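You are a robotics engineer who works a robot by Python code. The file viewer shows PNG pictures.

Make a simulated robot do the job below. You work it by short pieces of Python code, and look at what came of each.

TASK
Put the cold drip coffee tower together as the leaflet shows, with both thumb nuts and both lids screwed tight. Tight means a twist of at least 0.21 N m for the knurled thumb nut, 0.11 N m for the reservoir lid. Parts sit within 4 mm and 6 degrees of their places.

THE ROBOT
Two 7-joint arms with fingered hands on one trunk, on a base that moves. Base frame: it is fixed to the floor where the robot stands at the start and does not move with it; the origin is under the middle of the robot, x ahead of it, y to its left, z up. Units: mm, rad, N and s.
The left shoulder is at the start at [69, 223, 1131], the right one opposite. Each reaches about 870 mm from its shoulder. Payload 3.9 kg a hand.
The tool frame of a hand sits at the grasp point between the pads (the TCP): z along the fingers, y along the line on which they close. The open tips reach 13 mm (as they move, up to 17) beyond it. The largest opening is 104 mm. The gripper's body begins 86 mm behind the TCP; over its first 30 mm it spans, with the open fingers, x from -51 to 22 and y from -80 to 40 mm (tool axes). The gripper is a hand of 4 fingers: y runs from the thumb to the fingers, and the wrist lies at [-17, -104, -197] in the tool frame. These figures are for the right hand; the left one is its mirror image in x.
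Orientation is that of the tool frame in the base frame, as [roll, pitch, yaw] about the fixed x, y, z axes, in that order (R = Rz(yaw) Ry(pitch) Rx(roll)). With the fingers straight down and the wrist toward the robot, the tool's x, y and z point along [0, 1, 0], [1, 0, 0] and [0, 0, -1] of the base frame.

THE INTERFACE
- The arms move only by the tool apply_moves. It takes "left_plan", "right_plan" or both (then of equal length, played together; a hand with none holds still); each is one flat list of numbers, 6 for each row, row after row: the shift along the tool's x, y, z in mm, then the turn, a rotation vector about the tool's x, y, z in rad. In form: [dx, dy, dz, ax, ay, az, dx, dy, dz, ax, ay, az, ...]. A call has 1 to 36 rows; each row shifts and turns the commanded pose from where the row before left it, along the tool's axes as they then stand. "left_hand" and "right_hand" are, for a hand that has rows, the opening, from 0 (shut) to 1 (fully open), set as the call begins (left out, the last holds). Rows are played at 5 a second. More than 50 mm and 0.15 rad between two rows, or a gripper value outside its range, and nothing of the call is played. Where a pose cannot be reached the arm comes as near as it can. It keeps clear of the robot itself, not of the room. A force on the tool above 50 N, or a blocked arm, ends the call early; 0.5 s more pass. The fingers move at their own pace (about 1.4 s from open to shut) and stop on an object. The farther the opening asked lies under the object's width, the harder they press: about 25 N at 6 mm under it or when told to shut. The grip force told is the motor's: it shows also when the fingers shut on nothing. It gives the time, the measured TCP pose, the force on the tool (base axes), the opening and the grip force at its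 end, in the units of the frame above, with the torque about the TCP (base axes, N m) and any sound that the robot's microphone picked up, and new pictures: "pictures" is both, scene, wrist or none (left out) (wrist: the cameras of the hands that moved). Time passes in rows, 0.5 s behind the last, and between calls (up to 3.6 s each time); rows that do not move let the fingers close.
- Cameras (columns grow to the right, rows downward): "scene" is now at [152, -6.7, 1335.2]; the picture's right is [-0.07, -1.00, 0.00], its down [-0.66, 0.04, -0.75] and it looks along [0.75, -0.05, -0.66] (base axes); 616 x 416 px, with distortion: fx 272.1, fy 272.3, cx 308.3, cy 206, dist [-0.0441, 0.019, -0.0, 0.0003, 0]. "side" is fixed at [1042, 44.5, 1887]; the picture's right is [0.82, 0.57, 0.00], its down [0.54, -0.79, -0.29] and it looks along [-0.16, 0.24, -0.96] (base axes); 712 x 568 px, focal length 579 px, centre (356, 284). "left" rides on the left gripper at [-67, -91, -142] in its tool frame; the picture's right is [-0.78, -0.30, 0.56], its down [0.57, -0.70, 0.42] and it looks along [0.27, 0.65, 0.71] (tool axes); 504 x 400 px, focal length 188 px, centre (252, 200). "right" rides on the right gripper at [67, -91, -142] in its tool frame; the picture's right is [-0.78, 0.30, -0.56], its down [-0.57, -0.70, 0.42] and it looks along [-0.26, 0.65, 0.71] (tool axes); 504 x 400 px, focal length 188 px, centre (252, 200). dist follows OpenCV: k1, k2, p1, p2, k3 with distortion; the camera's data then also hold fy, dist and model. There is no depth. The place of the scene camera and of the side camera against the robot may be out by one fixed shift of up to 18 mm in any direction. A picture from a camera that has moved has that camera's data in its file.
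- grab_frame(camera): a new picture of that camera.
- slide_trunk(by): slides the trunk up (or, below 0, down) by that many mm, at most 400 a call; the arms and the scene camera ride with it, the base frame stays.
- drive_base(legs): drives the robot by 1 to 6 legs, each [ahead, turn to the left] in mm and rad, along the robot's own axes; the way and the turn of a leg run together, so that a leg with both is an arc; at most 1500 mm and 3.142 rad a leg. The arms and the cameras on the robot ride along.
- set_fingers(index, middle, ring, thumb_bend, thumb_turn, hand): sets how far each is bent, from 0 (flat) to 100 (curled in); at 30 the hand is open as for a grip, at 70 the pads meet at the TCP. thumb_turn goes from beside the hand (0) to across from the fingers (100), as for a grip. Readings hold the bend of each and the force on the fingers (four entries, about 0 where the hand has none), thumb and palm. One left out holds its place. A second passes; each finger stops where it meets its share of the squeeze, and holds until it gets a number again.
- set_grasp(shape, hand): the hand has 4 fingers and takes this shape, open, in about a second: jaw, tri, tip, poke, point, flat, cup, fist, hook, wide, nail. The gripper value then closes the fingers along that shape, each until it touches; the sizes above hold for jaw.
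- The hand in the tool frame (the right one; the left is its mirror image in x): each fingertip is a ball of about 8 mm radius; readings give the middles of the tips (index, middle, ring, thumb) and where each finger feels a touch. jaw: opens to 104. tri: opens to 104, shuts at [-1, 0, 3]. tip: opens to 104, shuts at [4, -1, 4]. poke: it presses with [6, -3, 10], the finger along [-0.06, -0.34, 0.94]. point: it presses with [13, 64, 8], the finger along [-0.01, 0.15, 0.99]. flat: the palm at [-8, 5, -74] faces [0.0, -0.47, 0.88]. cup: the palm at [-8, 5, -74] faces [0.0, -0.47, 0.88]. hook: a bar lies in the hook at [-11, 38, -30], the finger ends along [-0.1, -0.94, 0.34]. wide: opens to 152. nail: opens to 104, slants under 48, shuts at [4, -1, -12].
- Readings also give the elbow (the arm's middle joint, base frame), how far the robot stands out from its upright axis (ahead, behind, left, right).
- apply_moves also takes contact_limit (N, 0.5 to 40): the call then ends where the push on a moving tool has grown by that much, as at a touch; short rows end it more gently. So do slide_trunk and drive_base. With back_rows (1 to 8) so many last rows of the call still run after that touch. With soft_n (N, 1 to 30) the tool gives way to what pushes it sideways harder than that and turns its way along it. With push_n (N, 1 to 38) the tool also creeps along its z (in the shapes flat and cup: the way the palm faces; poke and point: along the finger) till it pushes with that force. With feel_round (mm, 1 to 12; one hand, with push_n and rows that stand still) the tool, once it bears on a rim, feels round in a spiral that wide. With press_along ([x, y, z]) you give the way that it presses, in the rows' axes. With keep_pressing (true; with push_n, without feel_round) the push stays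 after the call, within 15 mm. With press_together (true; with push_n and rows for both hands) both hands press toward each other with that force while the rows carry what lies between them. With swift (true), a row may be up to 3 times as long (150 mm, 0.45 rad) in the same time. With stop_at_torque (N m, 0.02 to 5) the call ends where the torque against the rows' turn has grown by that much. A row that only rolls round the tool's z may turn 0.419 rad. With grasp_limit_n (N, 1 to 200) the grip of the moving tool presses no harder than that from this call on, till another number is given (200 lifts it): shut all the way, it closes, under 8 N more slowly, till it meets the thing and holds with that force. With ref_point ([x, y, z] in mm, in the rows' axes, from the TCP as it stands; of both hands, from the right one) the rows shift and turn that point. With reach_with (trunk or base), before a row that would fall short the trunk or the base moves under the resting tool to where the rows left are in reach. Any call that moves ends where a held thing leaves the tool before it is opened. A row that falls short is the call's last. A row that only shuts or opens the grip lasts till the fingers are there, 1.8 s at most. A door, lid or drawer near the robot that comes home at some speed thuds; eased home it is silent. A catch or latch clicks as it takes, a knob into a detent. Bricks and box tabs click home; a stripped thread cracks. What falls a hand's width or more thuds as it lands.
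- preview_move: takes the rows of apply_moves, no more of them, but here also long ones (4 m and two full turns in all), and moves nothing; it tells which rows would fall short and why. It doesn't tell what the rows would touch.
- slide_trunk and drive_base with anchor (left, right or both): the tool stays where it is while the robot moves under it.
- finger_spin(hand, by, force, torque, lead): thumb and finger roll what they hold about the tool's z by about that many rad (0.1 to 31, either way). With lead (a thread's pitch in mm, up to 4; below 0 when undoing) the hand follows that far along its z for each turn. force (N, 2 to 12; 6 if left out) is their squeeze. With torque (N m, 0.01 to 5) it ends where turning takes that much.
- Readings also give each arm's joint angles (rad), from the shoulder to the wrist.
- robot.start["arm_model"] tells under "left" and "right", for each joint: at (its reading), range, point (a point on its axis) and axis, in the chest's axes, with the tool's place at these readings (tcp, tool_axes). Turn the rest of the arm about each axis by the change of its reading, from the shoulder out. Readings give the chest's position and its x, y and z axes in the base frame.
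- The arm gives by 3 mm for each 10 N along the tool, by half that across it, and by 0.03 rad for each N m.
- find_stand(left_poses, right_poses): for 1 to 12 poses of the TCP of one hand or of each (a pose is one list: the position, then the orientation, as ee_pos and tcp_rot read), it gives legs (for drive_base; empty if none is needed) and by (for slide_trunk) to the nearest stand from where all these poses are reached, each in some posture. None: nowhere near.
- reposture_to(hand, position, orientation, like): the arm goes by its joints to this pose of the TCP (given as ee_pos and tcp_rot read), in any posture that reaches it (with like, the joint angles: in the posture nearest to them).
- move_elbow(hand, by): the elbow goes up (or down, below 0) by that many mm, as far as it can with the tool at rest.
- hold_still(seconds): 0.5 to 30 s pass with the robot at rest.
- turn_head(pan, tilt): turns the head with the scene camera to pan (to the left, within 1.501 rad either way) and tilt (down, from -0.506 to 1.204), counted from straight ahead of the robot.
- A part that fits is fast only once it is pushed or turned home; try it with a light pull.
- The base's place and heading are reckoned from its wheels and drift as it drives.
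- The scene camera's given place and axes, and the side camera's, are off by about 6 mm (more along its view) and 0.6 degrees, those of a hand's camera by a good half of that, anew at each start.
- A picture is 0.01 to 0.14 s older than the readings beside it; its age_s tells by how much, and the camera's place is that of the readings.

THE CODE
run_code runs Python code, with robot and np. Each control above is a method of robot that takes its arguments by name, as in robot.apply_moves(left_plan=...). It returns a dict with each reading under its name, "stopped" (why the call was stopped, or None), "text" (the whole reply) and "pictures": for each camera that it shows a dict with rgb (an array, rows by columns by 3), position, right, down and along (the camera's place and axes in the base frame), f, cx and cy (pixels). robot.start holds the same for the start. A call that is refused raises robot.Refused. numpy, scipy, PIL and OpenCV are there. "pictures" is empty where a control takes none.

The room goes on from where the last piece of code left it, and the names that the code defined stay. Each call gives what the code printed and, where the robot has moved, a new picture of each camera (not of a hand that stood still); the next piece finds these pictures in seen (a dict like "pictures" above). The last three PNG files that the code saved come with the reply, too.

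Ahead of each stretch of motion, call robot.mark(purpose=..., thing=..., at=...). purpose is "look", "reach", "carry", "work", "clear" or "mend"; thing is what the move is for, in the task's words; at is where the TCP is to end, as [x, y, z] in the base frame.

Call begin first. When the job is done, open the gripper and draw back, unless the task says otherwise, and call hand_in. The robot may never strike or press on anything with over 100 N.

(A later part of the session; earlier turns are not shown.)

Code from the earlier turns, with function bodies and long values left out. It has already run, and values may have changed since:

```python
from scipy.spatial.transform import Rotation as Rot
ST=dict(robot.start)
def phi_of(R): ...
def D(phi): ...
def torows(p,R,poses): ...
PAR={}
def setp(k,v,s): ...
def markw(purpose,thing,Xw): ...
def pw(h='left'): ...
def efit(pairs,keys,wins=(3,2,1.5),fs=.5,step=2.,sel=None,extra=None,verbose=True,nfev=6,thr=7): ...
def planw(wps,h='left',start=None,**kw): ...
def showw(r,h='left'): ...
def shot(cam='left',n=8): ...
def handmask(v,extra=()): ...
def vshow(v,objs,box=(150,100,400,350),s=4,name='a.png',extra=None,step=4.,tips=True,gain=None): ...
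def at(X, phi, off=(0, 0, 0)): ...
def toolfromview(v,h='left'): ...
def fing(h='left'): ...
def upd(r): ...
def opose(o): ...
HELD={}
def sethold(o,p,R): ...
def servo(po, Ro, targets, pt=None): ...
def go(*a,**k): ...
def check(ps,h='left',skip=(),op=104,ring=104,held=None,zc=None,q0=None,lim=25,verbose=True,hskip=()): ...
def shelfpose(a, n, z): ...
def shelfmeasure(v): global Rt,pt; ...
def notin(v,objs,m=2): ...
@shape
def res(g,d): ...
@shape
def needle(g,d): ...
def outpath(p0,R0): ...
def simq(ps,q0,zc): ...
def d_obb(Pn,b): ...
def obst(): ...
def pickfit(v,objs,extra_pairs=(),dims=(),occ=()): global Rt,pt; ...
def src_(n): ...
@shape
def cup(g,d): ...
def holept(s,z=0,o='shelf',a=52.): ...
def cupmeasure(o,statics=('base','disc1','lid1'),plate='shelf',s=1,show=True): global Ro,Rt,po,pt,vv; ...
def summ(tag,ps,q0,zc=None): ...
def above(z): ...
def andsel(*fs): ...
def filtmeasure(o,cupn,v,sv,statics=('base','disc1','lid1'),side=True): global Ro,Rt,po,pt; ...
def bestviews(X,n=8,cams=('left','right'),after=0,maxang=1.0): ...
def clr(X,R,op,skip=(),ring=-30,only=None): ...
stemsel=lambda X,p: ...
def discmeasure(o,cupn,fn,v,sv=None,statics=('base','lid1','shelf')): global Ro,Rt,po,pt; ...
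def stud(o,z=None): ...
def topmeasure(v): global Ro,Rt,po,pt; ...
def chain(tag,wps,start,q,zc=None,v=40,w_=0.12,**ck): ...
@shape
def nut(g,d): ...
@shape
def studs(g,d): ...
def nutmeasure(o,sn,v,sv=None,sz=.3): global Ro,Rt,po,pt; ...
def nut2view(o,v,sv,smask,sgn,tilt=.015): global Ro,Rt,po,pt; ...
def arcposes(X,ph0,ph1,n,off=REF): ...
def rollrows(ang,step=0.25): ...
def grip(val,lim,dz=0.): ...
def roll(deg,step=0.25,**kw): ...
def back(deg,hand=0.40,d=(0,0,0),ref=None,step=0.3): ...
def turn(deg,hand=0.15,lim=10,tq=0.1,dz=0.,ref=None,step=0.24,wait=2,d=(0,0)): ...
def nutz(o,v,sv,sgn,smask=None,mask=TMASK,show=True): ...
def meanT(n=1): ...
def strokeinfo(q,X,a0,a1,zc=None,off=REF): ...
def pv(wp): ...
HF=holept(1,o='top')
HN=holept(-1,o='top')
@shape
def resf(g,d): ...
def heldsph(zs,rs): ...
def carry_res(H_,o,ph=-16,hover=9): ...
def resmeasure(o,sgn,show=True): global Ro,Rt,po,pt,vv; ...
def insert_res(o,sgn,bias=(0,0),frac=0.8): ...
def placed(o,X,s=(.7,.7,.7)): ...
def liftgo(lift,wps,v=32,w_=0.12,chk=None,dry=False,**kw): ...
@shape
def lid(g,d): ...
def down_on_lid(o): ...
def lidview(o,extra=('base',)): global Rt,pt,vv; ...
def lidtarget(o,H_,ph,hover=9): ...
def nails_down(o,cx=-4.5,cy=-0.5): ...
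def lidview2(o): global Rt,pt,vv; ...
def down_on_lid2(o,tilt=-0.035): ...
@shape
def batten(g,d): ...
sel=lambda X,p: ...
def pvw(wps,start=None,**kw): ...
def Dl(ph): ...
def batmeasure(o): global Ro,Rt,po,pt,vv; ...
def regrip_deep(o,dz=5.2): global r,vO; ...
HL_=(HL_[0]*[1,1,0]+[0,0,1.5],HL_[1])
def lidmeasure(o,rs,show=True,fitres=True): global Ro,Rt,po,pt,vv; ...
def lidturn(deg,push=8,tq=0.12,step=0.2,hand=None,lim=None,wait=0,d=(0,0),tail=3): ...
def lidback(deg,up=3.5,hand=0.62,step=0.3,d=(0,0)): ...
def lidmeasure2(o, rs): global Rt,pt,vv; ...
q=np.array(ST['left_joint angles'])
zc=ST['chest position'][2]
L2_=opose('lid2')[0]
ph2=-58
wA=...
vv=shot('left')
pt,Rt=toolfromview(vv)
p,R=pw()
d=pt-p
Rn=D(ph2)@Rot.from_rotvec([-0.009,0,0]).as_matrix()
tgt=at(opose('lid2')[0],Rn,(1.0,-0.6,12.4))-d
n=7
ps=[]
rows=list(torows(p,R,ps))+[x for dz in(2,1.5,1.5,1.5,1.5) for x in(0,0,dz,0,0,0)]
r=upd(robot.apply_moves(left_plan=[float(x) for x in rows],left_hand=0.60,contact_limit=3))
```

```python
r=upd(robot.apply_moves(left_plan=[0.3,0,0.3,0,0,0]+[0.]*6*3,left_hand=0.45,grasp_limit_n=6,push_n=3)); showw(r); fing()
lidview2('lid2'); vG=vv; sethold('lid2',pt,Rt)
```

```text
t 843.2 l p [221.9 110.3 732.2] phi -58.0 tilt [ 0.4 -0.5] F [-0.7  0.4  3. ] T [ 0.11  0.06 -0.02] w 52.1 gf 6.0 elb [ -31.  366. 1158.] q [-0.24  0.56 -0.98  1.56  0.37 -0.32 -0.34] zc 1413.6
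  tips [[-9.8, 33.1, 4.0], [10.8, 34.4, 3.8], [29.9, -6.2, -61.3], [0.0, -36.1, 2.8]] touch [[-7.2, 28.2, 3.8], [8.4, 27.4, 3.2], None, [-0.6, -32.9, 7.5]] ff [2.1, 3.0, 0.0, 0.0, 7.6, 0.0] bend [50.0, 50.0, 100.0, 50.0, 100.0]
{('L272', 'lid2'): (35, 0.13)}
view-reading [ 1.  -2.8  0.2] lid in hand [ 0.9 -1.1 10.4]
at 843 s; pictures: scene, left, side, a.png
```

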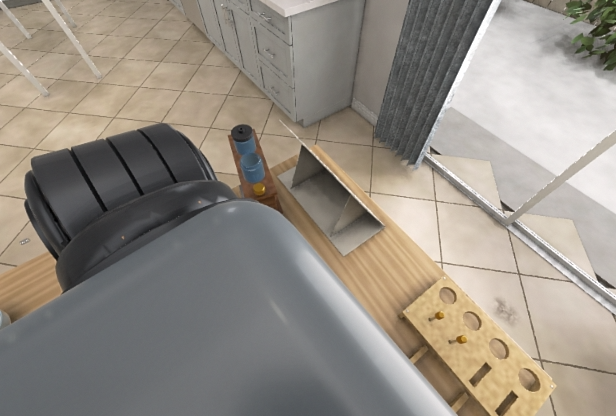

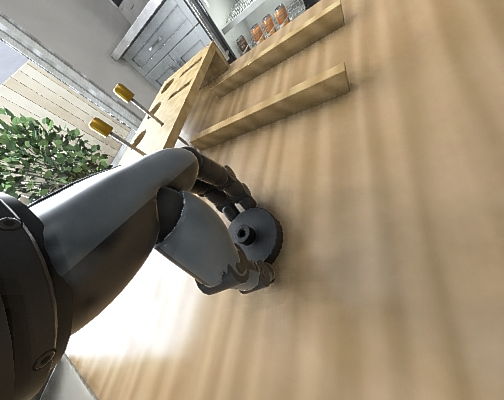

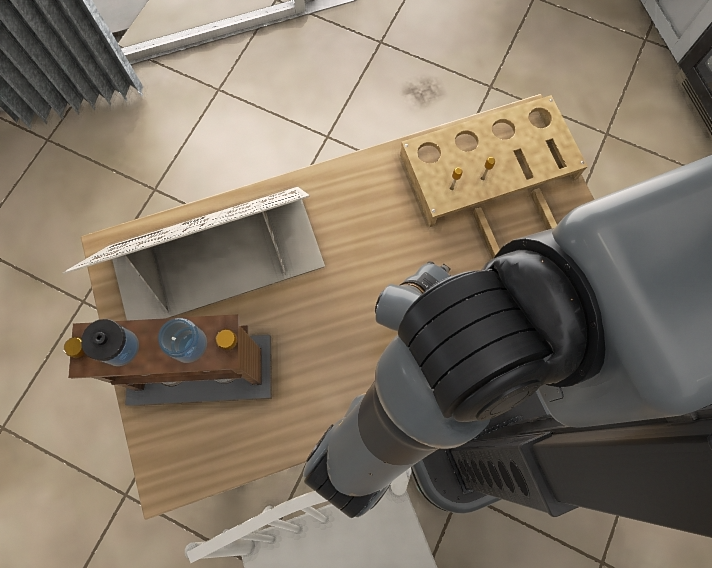

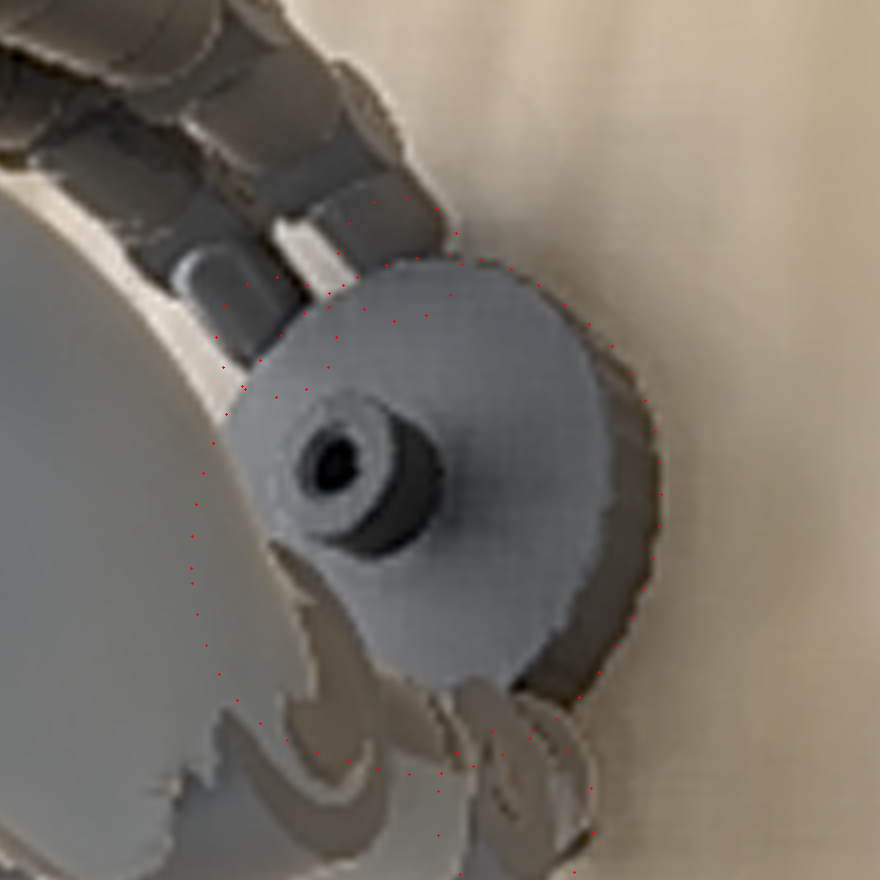

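```python
p,R=pw(); HELD['lid2']=(np.array([1.1,-0.7,11.3]),HELD['lid2'][1]); xb=255
markw('carry','reservoir lid',[xb,-53.7,759])
tg=at([xb,-53.7,747+7.5],R,HELD['lid2'][0])-[1.2,0,1.0]
wC=[(p+[0,0,8.5],R,3),(np.array([243,30,741.]),R,10),(np.array([248,8,tg[2]+2]),R,10),(tg,R)]
r=go(wC,v=13,chk=dict(op=52,ring=-30,held=(HL_[0]+[0,0,3],HL_[1]),skip=('lid2','table'),lim=30)); fing(); batmeasure('lid2')
```

```text
rows 16 ikfail [] q [-0.24  0.1  -0.95  1.4   0.02 -0.53 -0.24] min|q6| 0.33 elbow [ -23.  239. 1128.] near {('hand', 'bat1'): (8, 12), ('held', 'bat1'): (4, 14)}
t 846.7 l p [252.8 -56.5 765.1] phi -57.9 tilt [ 0.3 -0.6] F [0.6 0.4 0.4] T [ 0.03 -0.01  0.03] w 52.0 gf 6.3 elb [ -19.  239. 1129.] q [-0.24  0.11 -0.96  1.4   0.02 -0.52 -0.23] zc 1413.6
  tips [[-9.9, 34.0, 3.7], [11.6, 33.5, 3.7], [30.3, -3.6, -64.2], [1.2, -35.7, 3.1]] touch [[-9.2, 27.8, 4.6], [9.3, 27.5, 4.2], None, [0.3, -28.7, 2.8]] ff [2.4, 3.2, 0.0, 0.1, 5.5, 0.0] bend [50.0, 51.0, 100.0, 50.0, 100.0]
{('L273', 'bat1'): (160, 0.14), ('L273', 'rack'): (103, 0.11)} view-reading [0.5 1.  1.9]
{('L273', 'lid2'): (53, 0.16)}
in hand [-0.02 -1.1  11.72] tilt [ 0.1 -0.1] lid on batten [10.48 -0.9   8.23]
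at 847 s; pictures: scene, left, side, a.png
```

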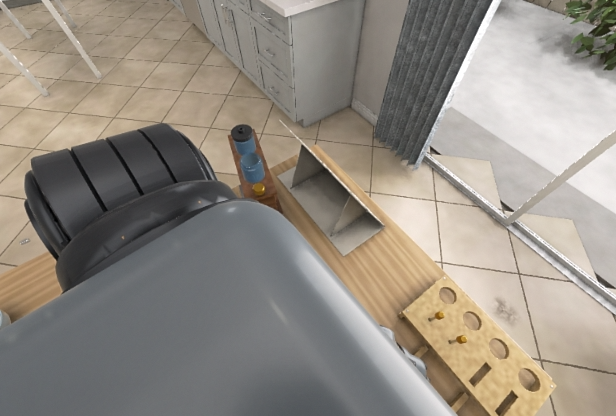

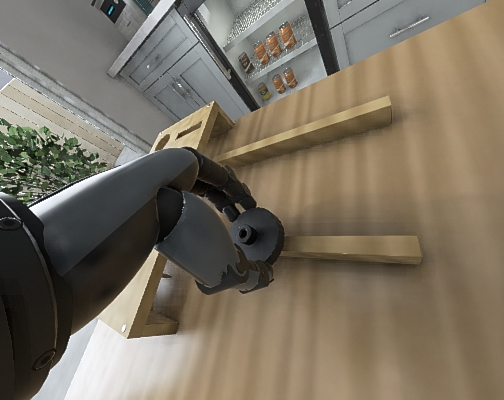

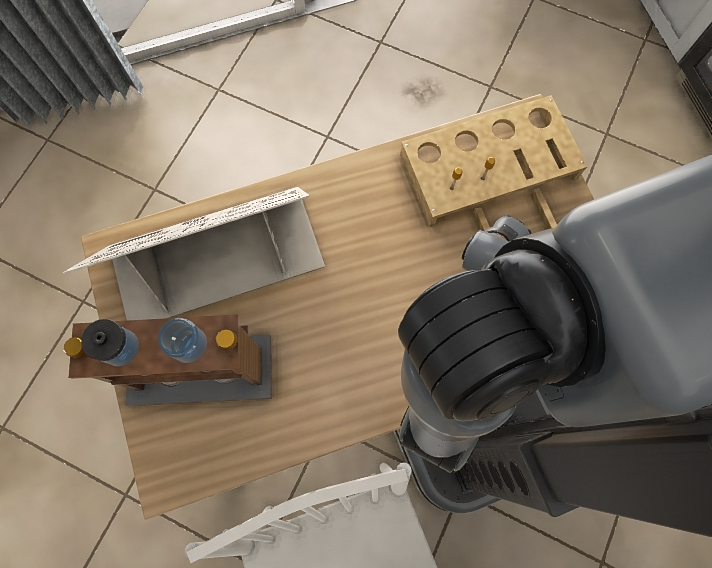

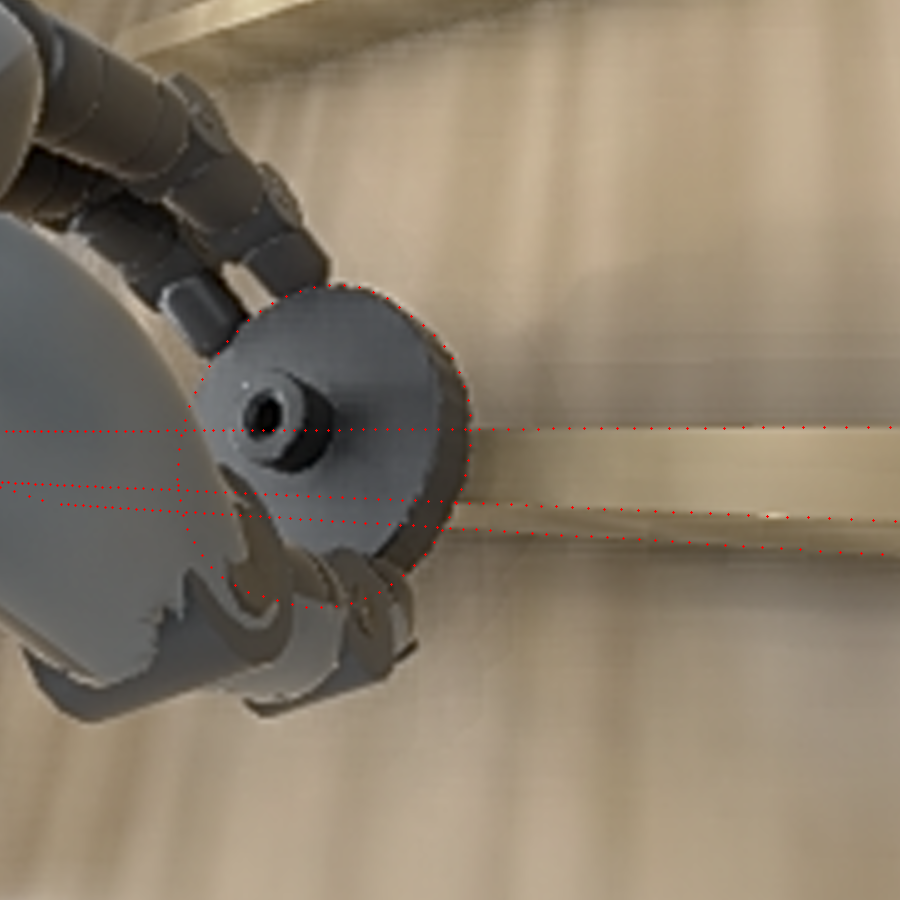

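```python
p,R=pw(); rows=[]
for dv in([0,.5,-2.7],[0,.4,-2.7],[0,0,-1.6],[0,0,-1.2],[0,0,-1.2],[0,0,-1.2],[0,0,-1.2]): rows+=[float(x) for x in R.T@np.array(dv)]+[0.,0.,0.]
r=upd(robot.apply_moves(left_plan=rows,contact_limit=1.6)); showw(r); fing(); batmeasure('lid2')
pb,Rb=opose('bat1'); e=Rb.T@(opose('lid2')[0]-pb)
if r['stopped'] and abs(e[1])<2.5 and e[2]-PAR['d_batten'][2]<2.5:
    markw('reach','reservoir lid',pw()[0]-[0,0,4.5])
    regrip_deep('lid2',dz=4.0); HELD['lid2']=(np.array([.7,-.2,7.2]),np.diag([1.,-1,-1])); batmeasure('lid2'); fing()
```

```text
t 848.1 l p [252.8 -54.9 759.7] phi -57.9 tilt [ 0.3 -0.6] F [-0.1  1.   0.3] T [-0.01 -0.01 -0.01] w 52.1 gf 6.0 elb [ -22.  238. 1125.] q [-0.24  0.11 -0.96  1.38  0.02 -0.51 -0.23] zc 1413.6
   > stopped in row 4 (left hand): the force on the tool changed by as much as was asked; the commanded pose now lies on the row's line, as far along as the tool got
  tips [[-9.9, 34.0, 3.7], [11.6, 33.5, 3.7], [30.3, -3.6, -64.2], [0.1, -36.2, 2.9]] touch [[-9.4, 28.1, 3.9], [9.0, 27.6, 3.7], None, [-0.7, -28.9, 4.3]] ff [2.7, 3.0, 0.0, 0.0, 5.5, 0.0] bend [50.0, 51.0, 100.0, 50.0, 100.0]
{('L274', 'bat1'): (159, 0.17), ('L274', 'rack'): (100, 0.12)} view-reading [0.7 0.4 1.4]
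{('L274', 'lid2'): (53, 0.09)}
in hand [-0.34 -1.32 11.45] tilt [-0.3  0.1] lid on batten [10.3   0.09  2.65]
at 848 s; pictures: scene, left, side, a.png
```

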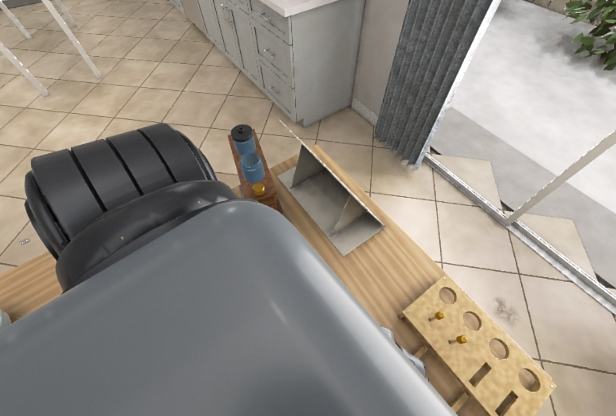

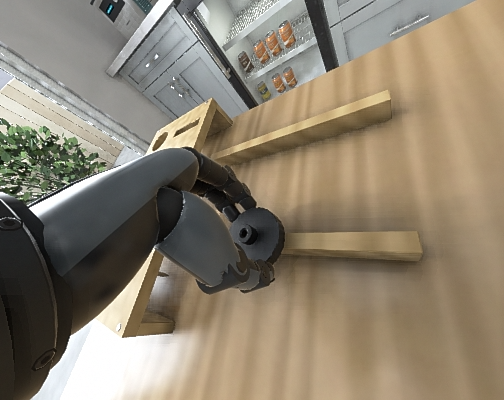

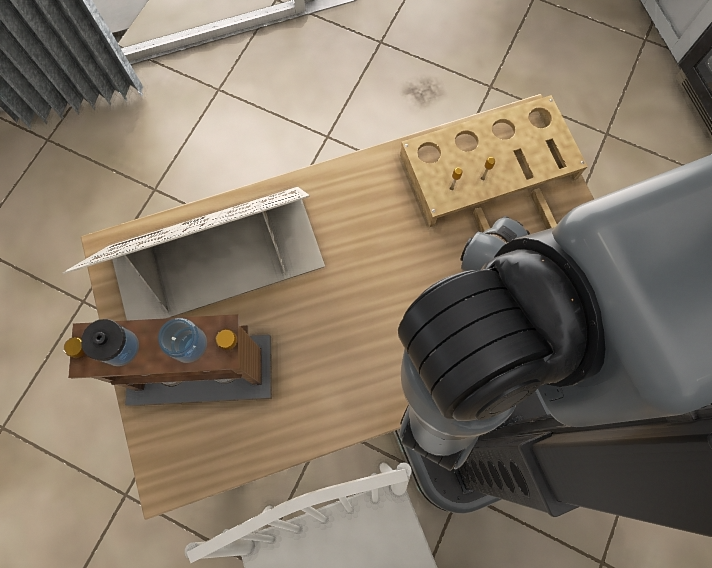

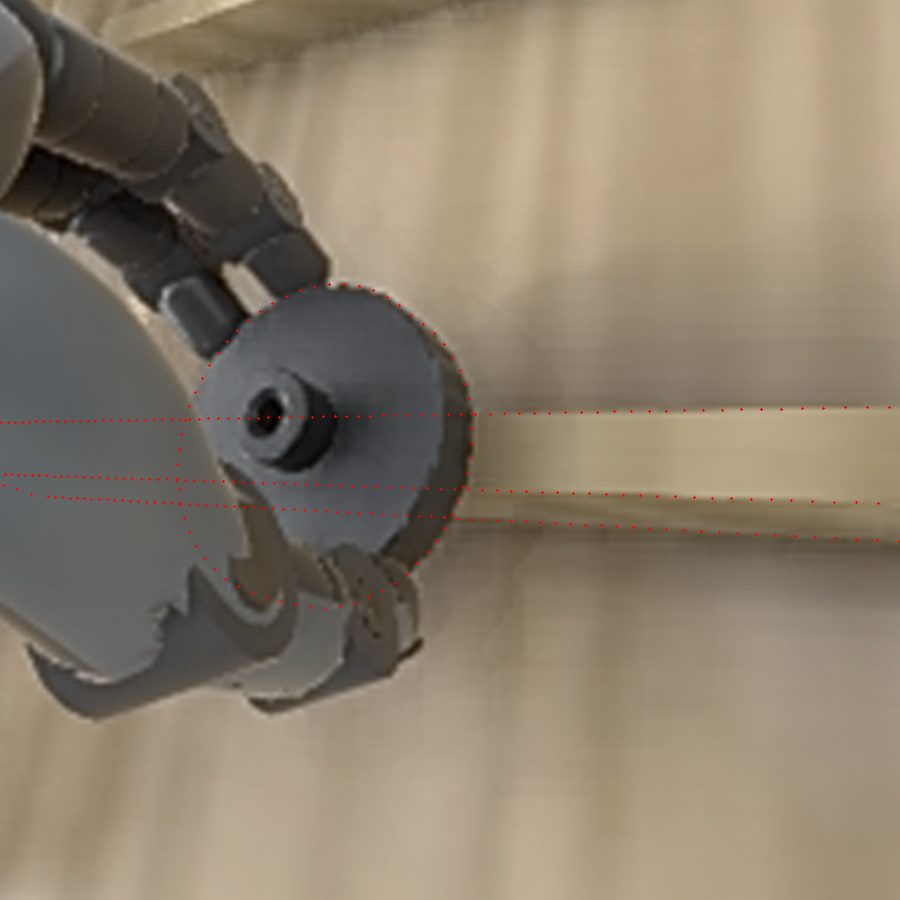

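```python
markw('reach','reservoir lid',pw()[0]-[0,0,5])
regrip_deep('lid2',dz=5.0); HELD['lid2']=(np.array([.7,-.2,7.2]),np.diag([1.,-1,-1])); batmeasure('lid2'); fing()
```

```text
t 849.7 l p [249.3 -55.2 754.1] phi -57.8 tilt [-0.1 -0.3] F [-0.1  1.  -0.3] T [0.01 0.01 0.  ] w 60.9 gf 0.0 elb [ -21.  235. 1128.] q [-0.23  0.1  -0.96  1.36  0.02 -0.5  -0.23] zc 1413.6
{('L276', 'bat1'): (151, 0.18), ('L276', 'rack'): (94, 0.09)} view-reading [1.5 1.  2.4]
{('L276', 'lid2'): (34, 0.14)}
in hand [1.29 0.05 7.06] tilt [0.1 0.2] lid on batten [9.59 0.16 2.45]
  tips [[-10.0, 38.6, 3.9], [10.3, 38.0, 3.6], [30.1, -7.2, -55.0], [0.0, -39.4, 2.5]] touch None ff [0.1, 0.0, 0.0, 0.0, 0.0, 0.0] bend [47.0, 47.0, 95.0, 47.0, 100.0]
at 850 s; pictures: scene, left, side, a.png
```

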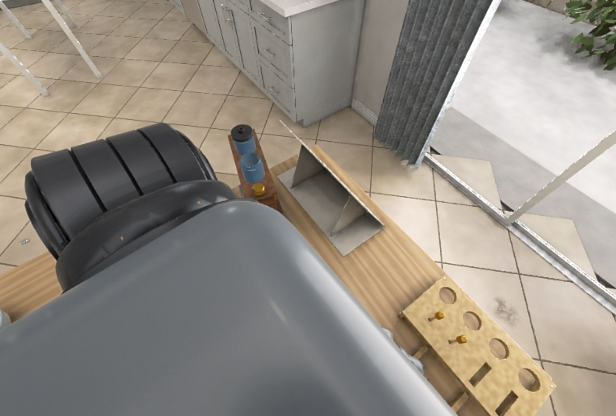

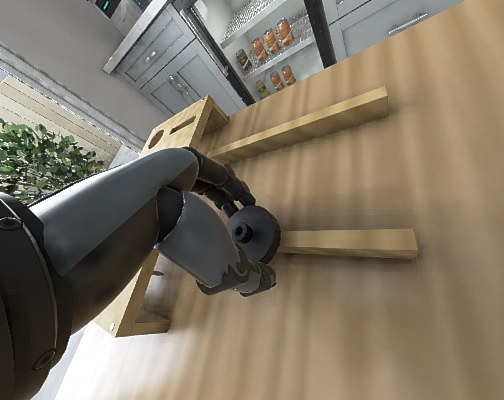

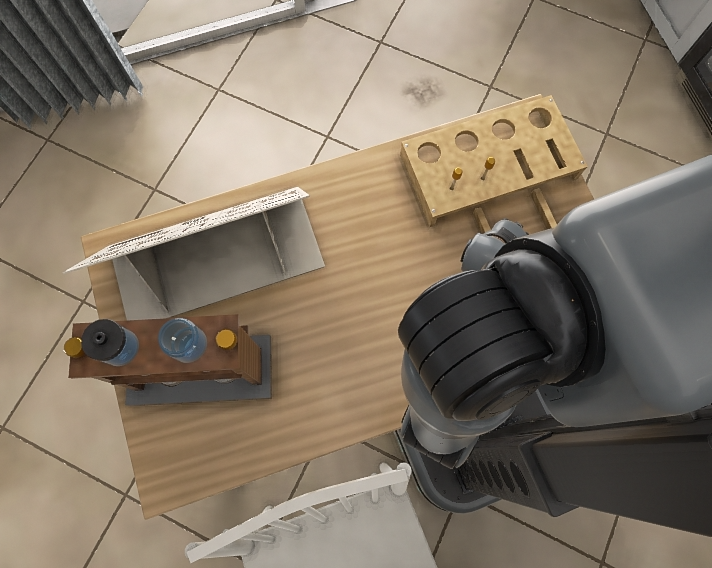

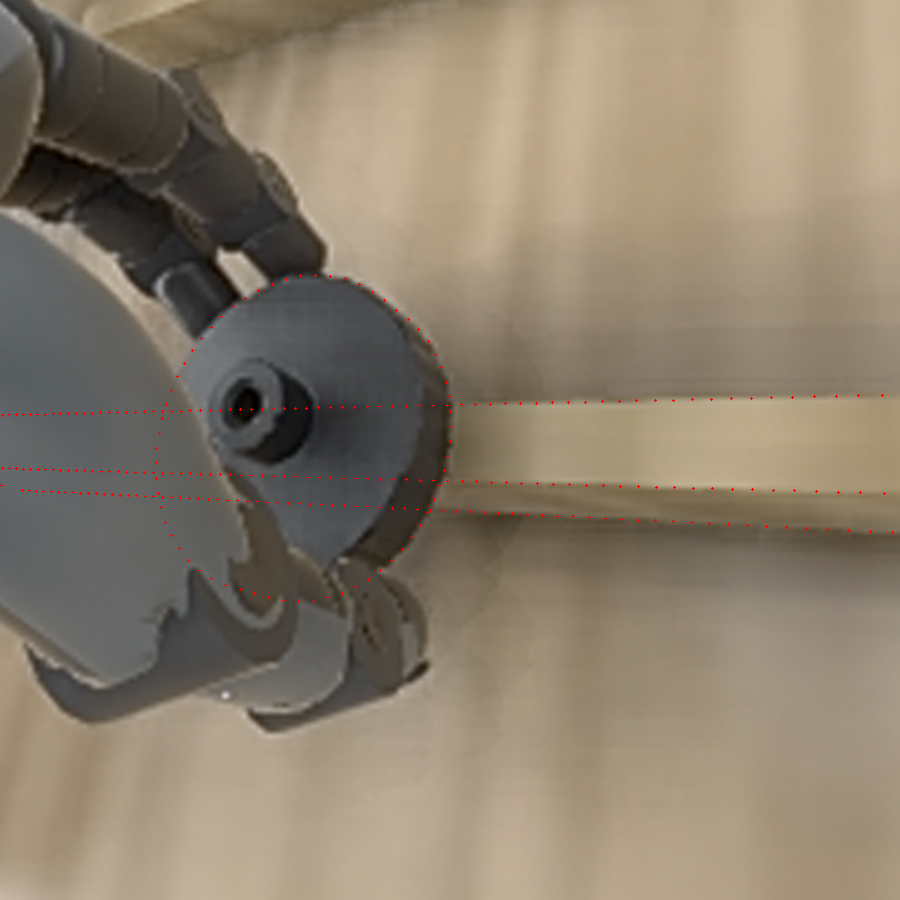

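```python
r=upd(robot.apply_moves(left_plan=[0.]*6*2,left_hand=0.45,grasp_limit_n=10)); showw(r); fing(); batmeasure('lid2'); sethold('lid2',pt,Rt)
p,R=pw(); q=np.array(ST['left_joint angles']); zc=ST['chest position'][2]
php=120; tg,Rf=lidtarget('lid2',HN,php,hover=10); tg=tg+[0.5,0.5,0.5]
wB=[(np.array([315,140,965.]),D(-58+(php+58)*.5)),(np.array([320,380,1095.]),D(-58+(php+58)*.82)),(tg+[28,-25,28],D(php-5),20),(tg,Rf)]
s_,q3=chain('carry',wB,(p+[0,0,62],R),q,zc+62,v=30,op=52,ring=-30,held=HL_,skip=('lid2','bat1'),lim=35)
print(pvw([(a[0]-[0,0,62],a[1]) for a in wB]+[(np.r_[HN[:2],998],D(a)) for a in np.arange(php,-161,-40)]))
```

```text
t 851.2 l p [249.2 -55.  754.1] phi -57.8 tilt [-0.1 -0.3] F [ 1.  -0.5  0. ] T [-0.    0.02 -0.01] w 51.2 gf 9.9 elb [ -21.  235. 1128.] q [-0.23  0.1  -0.96  1.36  0.02 -0.5  -0.23] zc 1413.6
  tips [[-9.7, 32.7, 4.3], [11.5, 34.3, 3.8], [30.3, -6.8, -62.2], [0.4, -34.6, 3.6]] touch [[-8.1, 27.9, 3.0], [8.6, 28.4, 4.6], None, [1.4, -29.1, 2.4]] ff [4.7, 5.7, 0.0, 0.0, 9.9, 0.0] bend [51.0, 50.0, 100.0, 51.0, 100.0]
{('L277', 'bat1'): (153, 0.21), ('L277', 'rack'): (93, 0.09)} view-reading [1.3 1.  2.6]
{('L277', 'lid2'): (33, 0.14)}
in hand [ 1.35 -0.08  7.06] tilt [0.1 0.3] lid on batten [9.26 0.51 2.61]
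carry 31 bad 1 maxstep 0.17 q [-0.09 -0.2   0.58  1.99 -0.76 -1.66  1.28] minq6 0.49 maxq4 2.11
rows 31 ikfail [] q [-0.09 -0.2   0.58  1.99 -0.76 -1.66  1.28] min|q6| 0.49 elbow [  35.  197. 1188.] near {('hand', 'res2'): (8, 30), ('held', 'res2'): (7, 30), ('hand', 'lid1'): (33, 30)}
every row is in reach
at 851 s; pictures: scene, left, side, a.png
```

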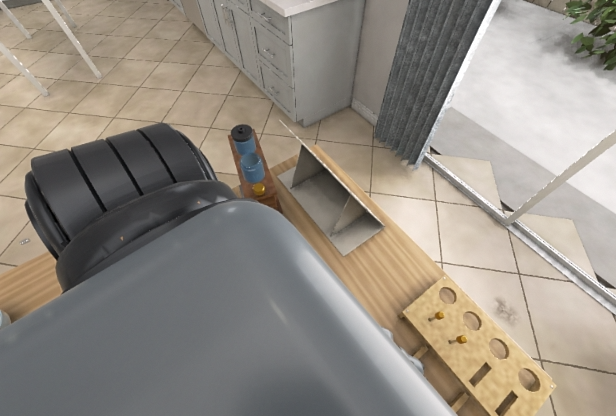

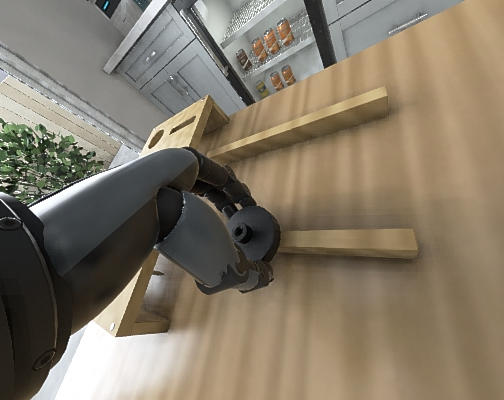

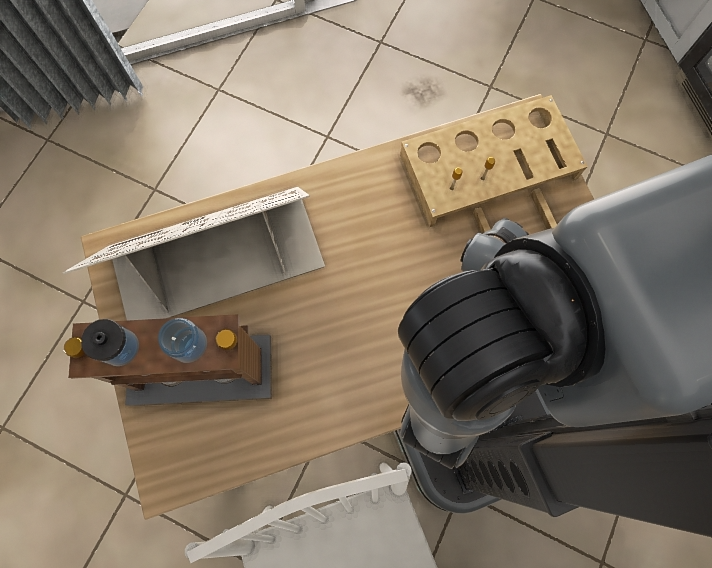

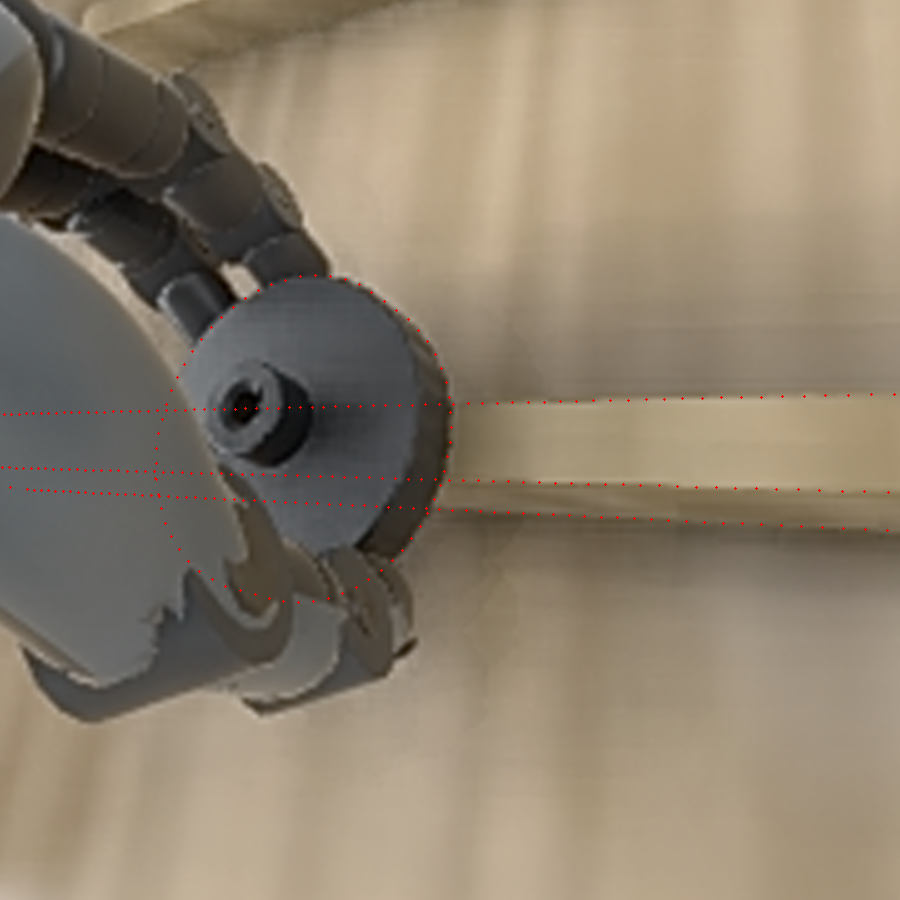

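```python
markw('carry','reservoir lid',HN+[0,0,62])
r=upd(robot.slide_trunk(by=62)); showw(r)
php=128; tg,Rf=lidtarget('lid2',HN,php,hover=10); tg=tg+[-0.5,0,0.5]
wB=[(np.array([315,140,965.]),D(-58+(php+58)*.48)),(np.array([320,380,1095.]),D(-58+(php+58)*.8)),(tg+[28,-25,28],D(php-5),20),(tg,Rf)]
r=go(wB,v=30,w_=0.12,chk=dict(op=52,ring=-30,held=HL_,skip=('lid2','bat1'),lim=35)); fing()
lidmeasure('lid2','res2')
```

```text
t 852.5 l p [250.9 -54.  816.3] phi -57.8 tilt [-0.1 -0.3] F [-0.4 -1.2  0.2] T [-0.02 -0.01  0.03] w 51.0 gf 10.2 elb [ -21.  236. 1188.] q [-0.24  0.09 -0.95  1.35  0.02 -0.5  -0.24] zc 1474.6
rows 31 ikfail [] q [-0.03 -0.19  0.61  1.95 -0.8  -1.73  1.38] min|q6| 0.50 elbow [  50.  201. 1187.] near {('hand', 'res2'): (8, 30), ('held', 'res2'): (7, 30)}
t 859.1 l p [ 216.9  541.7 1083.1] phi 127.8 tilt [-0.2  0.5] F [ 0.3 -0.3 -0.3] T [ 0.04 -0.    0.01] w 51.0 gf 10.2 elb [ -25.  284. 1194.] q [-0.27  0.15  0.31  2.   -0.44 -1.94  1.68] zc 1474.2
  tips [[-9.7, 32.7, 4.3], [11.5, 34.3, 3.8], [30.8, -4.5, -63.9], [0.2, -35.1, 3.0]] touch [[-8.0, 28.3, 3.1], [8.8, 28.9, 3.8], None, [0.2, -29.2, 2.7]] ff [4.0, 6.1, 0.1, 0.0, 9.7, 0.0] bend [50.0, 50.0, 100.0, 51.0, 100.0]
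{('L278', 'top'): (262, 0.18), ('L278', 'nut1'): (34, 0.23), ('L278', 'nut2'): (24, 0.2)} view-reading [ 0.1 -1.8 -2. ]
{('L278', 'lid2'): (34, 0.15)}
{('L278', 'res2'): (47, 0.37)} res-hole [-0.84  0.27 -3.23]
in hand [ 0.8  -0.13  7.24] tilt [ 0.4 -0.6] lid-neck [ 0.4  -4.03 12.51]
at 859 s; pictures: scene, right, left, side, a.png
```

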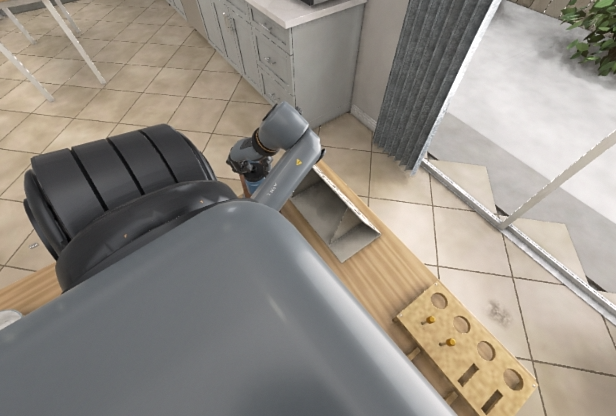

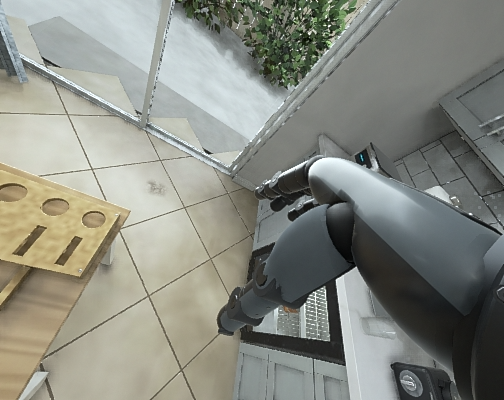

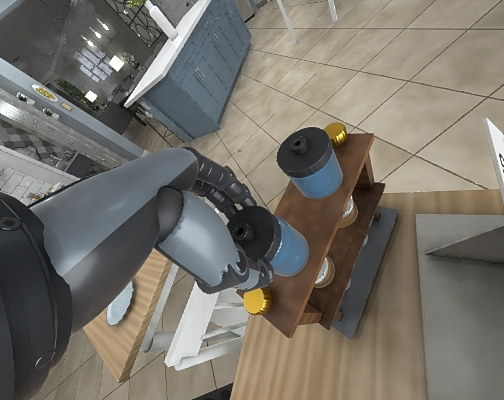

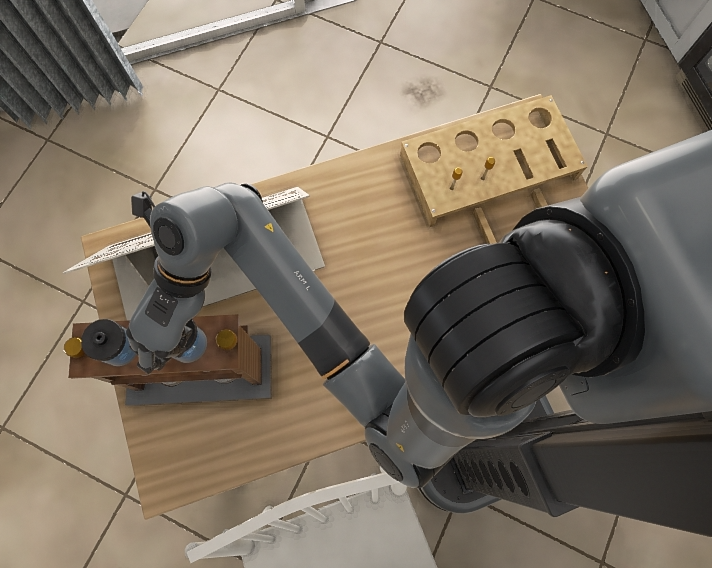

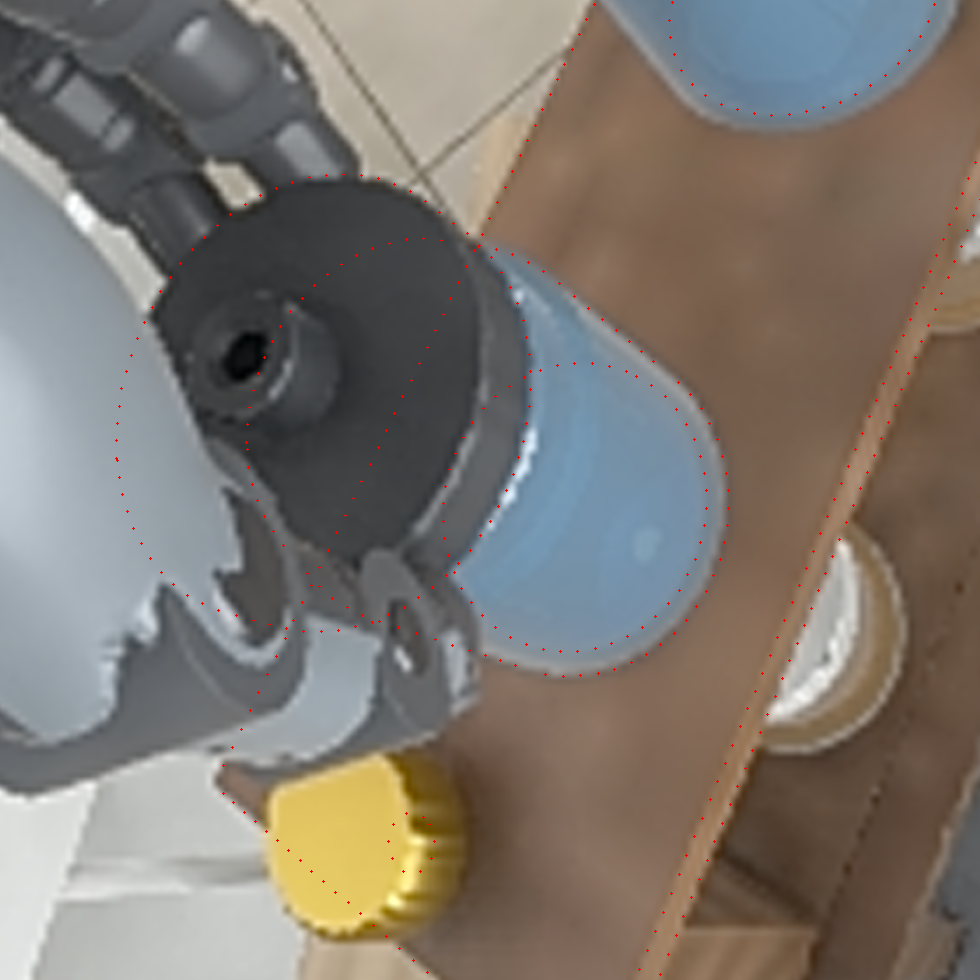

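```python
p,R=pw(); po,Ro=opose('lid2'); nk=opose('res2')[0]+[0.2,-0.1,62.1]
ax=np.cross(Ro[:,2],[0,0,1.]); Rn=Rot.from_rotvec(ax*0.8).as_matrix()@Ro
p1,R1_=servo(po,Ro,[(nk+[0,0,5.],Rn)],pt)[0]
rows,_=planw([(p1,R1_)],v=3,w=0.015,n=3,ease=False); rows+=[x for dz in[2,2,1.5,1.5,1.5,1.5] for x in list(R1_.T@np.array([0,0,-dz]))+[0,0,0]]
r=upd(robot.apply_moves(left_plan=[float(x) for x in rows],contact_limit=2.2)); showw(r); fing(); lidmeasure('lid2','res2')
```

```text
t 861.1 l p [ 217.5  544.7 1071. ] phi 127.9 tilt [0.2 0.2] F [ 0.  -0.6  0.4] T [ 0.06 -0.01  0.  ] w 51.0 gf 10.2 elb [ -25.  281. 1194.] q [-0.27  0.14  0.32  1.97 -0.43 -1.9   1.7 ] zc 1474.2
   > stopped in row 8 (left hand): the force on the tool changed by as much as was asked; the commanded pose now lies on the row's line, as far along as the tool got
  tips [[-9.7, 32.7, 4.3], [11.5, 34.3, 3.8], [30.8, -4.5, -63.9], [0.2, -35.1, 3.0]] touch [[-8.2, 27.5, 3.5], [8.4, 28.5, 4.9], None, [0.6, -28.9, 2.9]] ff [4.3, 6.3, 0.0, 0.0, 9.7, 0.1] bend [50.0, 50.0, 100.0, 50.0, 100.0]
{('L279', 'top'): (270, 0.18), ('L279', 'nut1'): (37, 0.23), ('L279', 'nut2'): (25, 0.3)} view-reading [-0.5 -1.5 -1.8]
{('L279', 'lid2'): (34, 0.13)}
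{('L279', 'res2'): (42, 0.21)} res-hole [-0.87 -0.22 -3.26]
in hand [ 0.91 -0.26  7.16] tilt [-0.1 -0.6] lid-neck [ 0.43 -0.4   0.7 ]
at 861 s; pictures: scene, left, side, a.png
```

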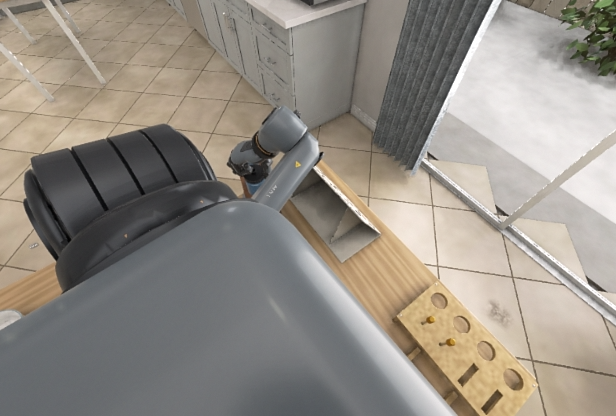

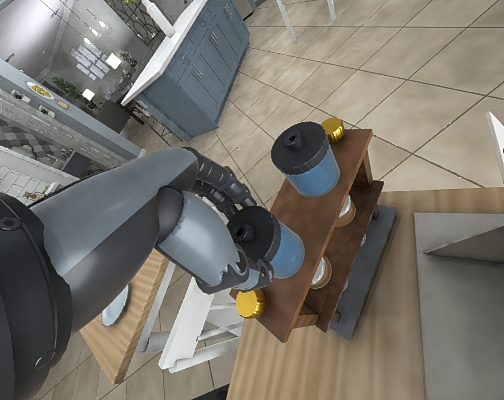

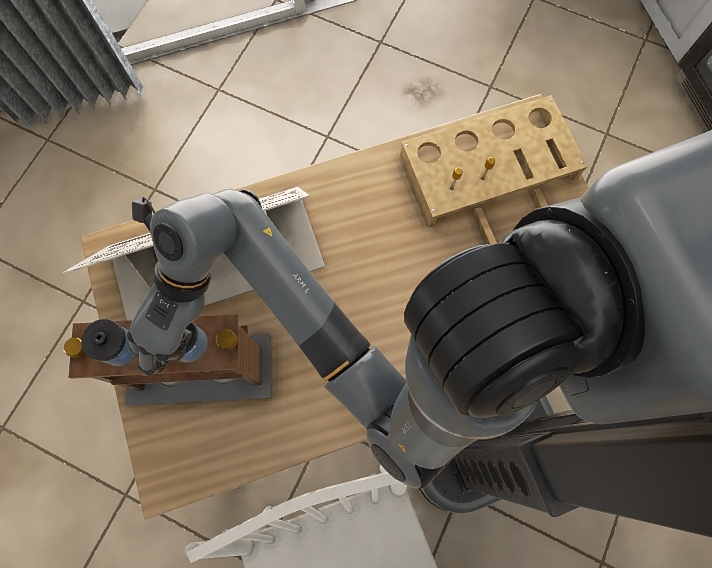

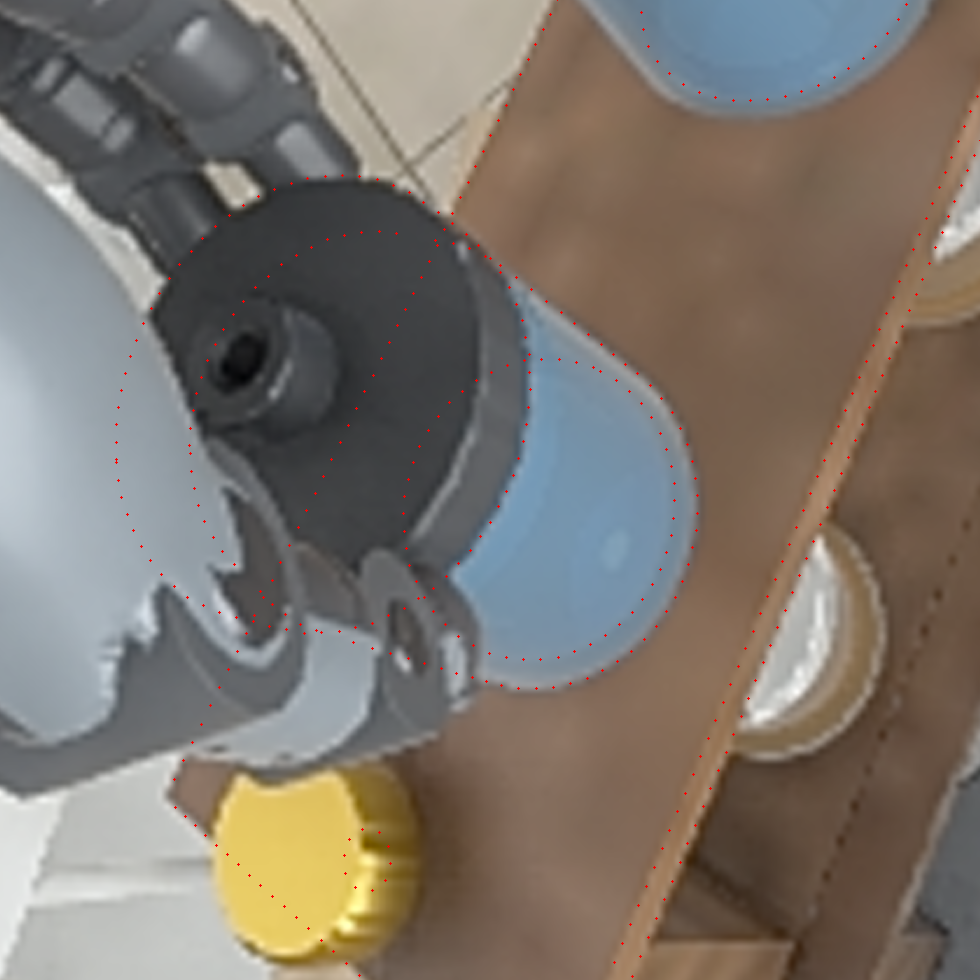

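```python
markw('work','reservoir lid',HN+[0,0,60]); REFL=[2.0,0.5,0.]
r=lidturn(135,push=7,hand=0.30,lim=22,wait=4,tail=2); lidmeasure('lid2','res2')
print(robot.preview_move(left_plan=rollrows(np.radians(150),0.2))['text'].split('\n')[0])
```

```text
t 865.6 l p [ 216.8  541.9 1068.4] phi -7.0 tilt [ 0.6 -0. ] F [0.3 0.1 6. ] T [-0.01  0.    0.03] w 47.3 gf 21.9 elb [-157.  463. 1462.] q [-1.18  1.14  0.44  2.1   1.5  -0.41 -0.44] zc 1475.2
  tips [[-10.0, 32.1, 4.3], [11.3, 32.4, 2.7], [30.2, -5.1, -63.5], [0.3, -33.7, 3.5]] touch [[-8.7, 27.7, 4.5], [8.6, 28.8, 3.4], None, [-0.2, -28.8, 3.4]] ff [11.0, 13.7, 0.0, 0.1, 22.6, 0.1] bend [51.0, 51.0, 100.0, 57.0, 100.0]
{('L280', 'top'): (271, 0.16), ('L280', 'nut1'): (52, 0.2)} view-reading [ 0.8 -0.9 -2.3]
{('L280', 'lid2'): (33, 0.2)}
{('L280', 'res2'): (41, 0.3)} res-hole [ 0.71 -0.58 -3.35]
in hand [1.46 0.22 7.11] tilt [-0.2 -0.3] lid-neck [ 0.41 -0.17 -2.26]
every row is in reach
at 866 s; pictures: scene, left, side, a.png
```

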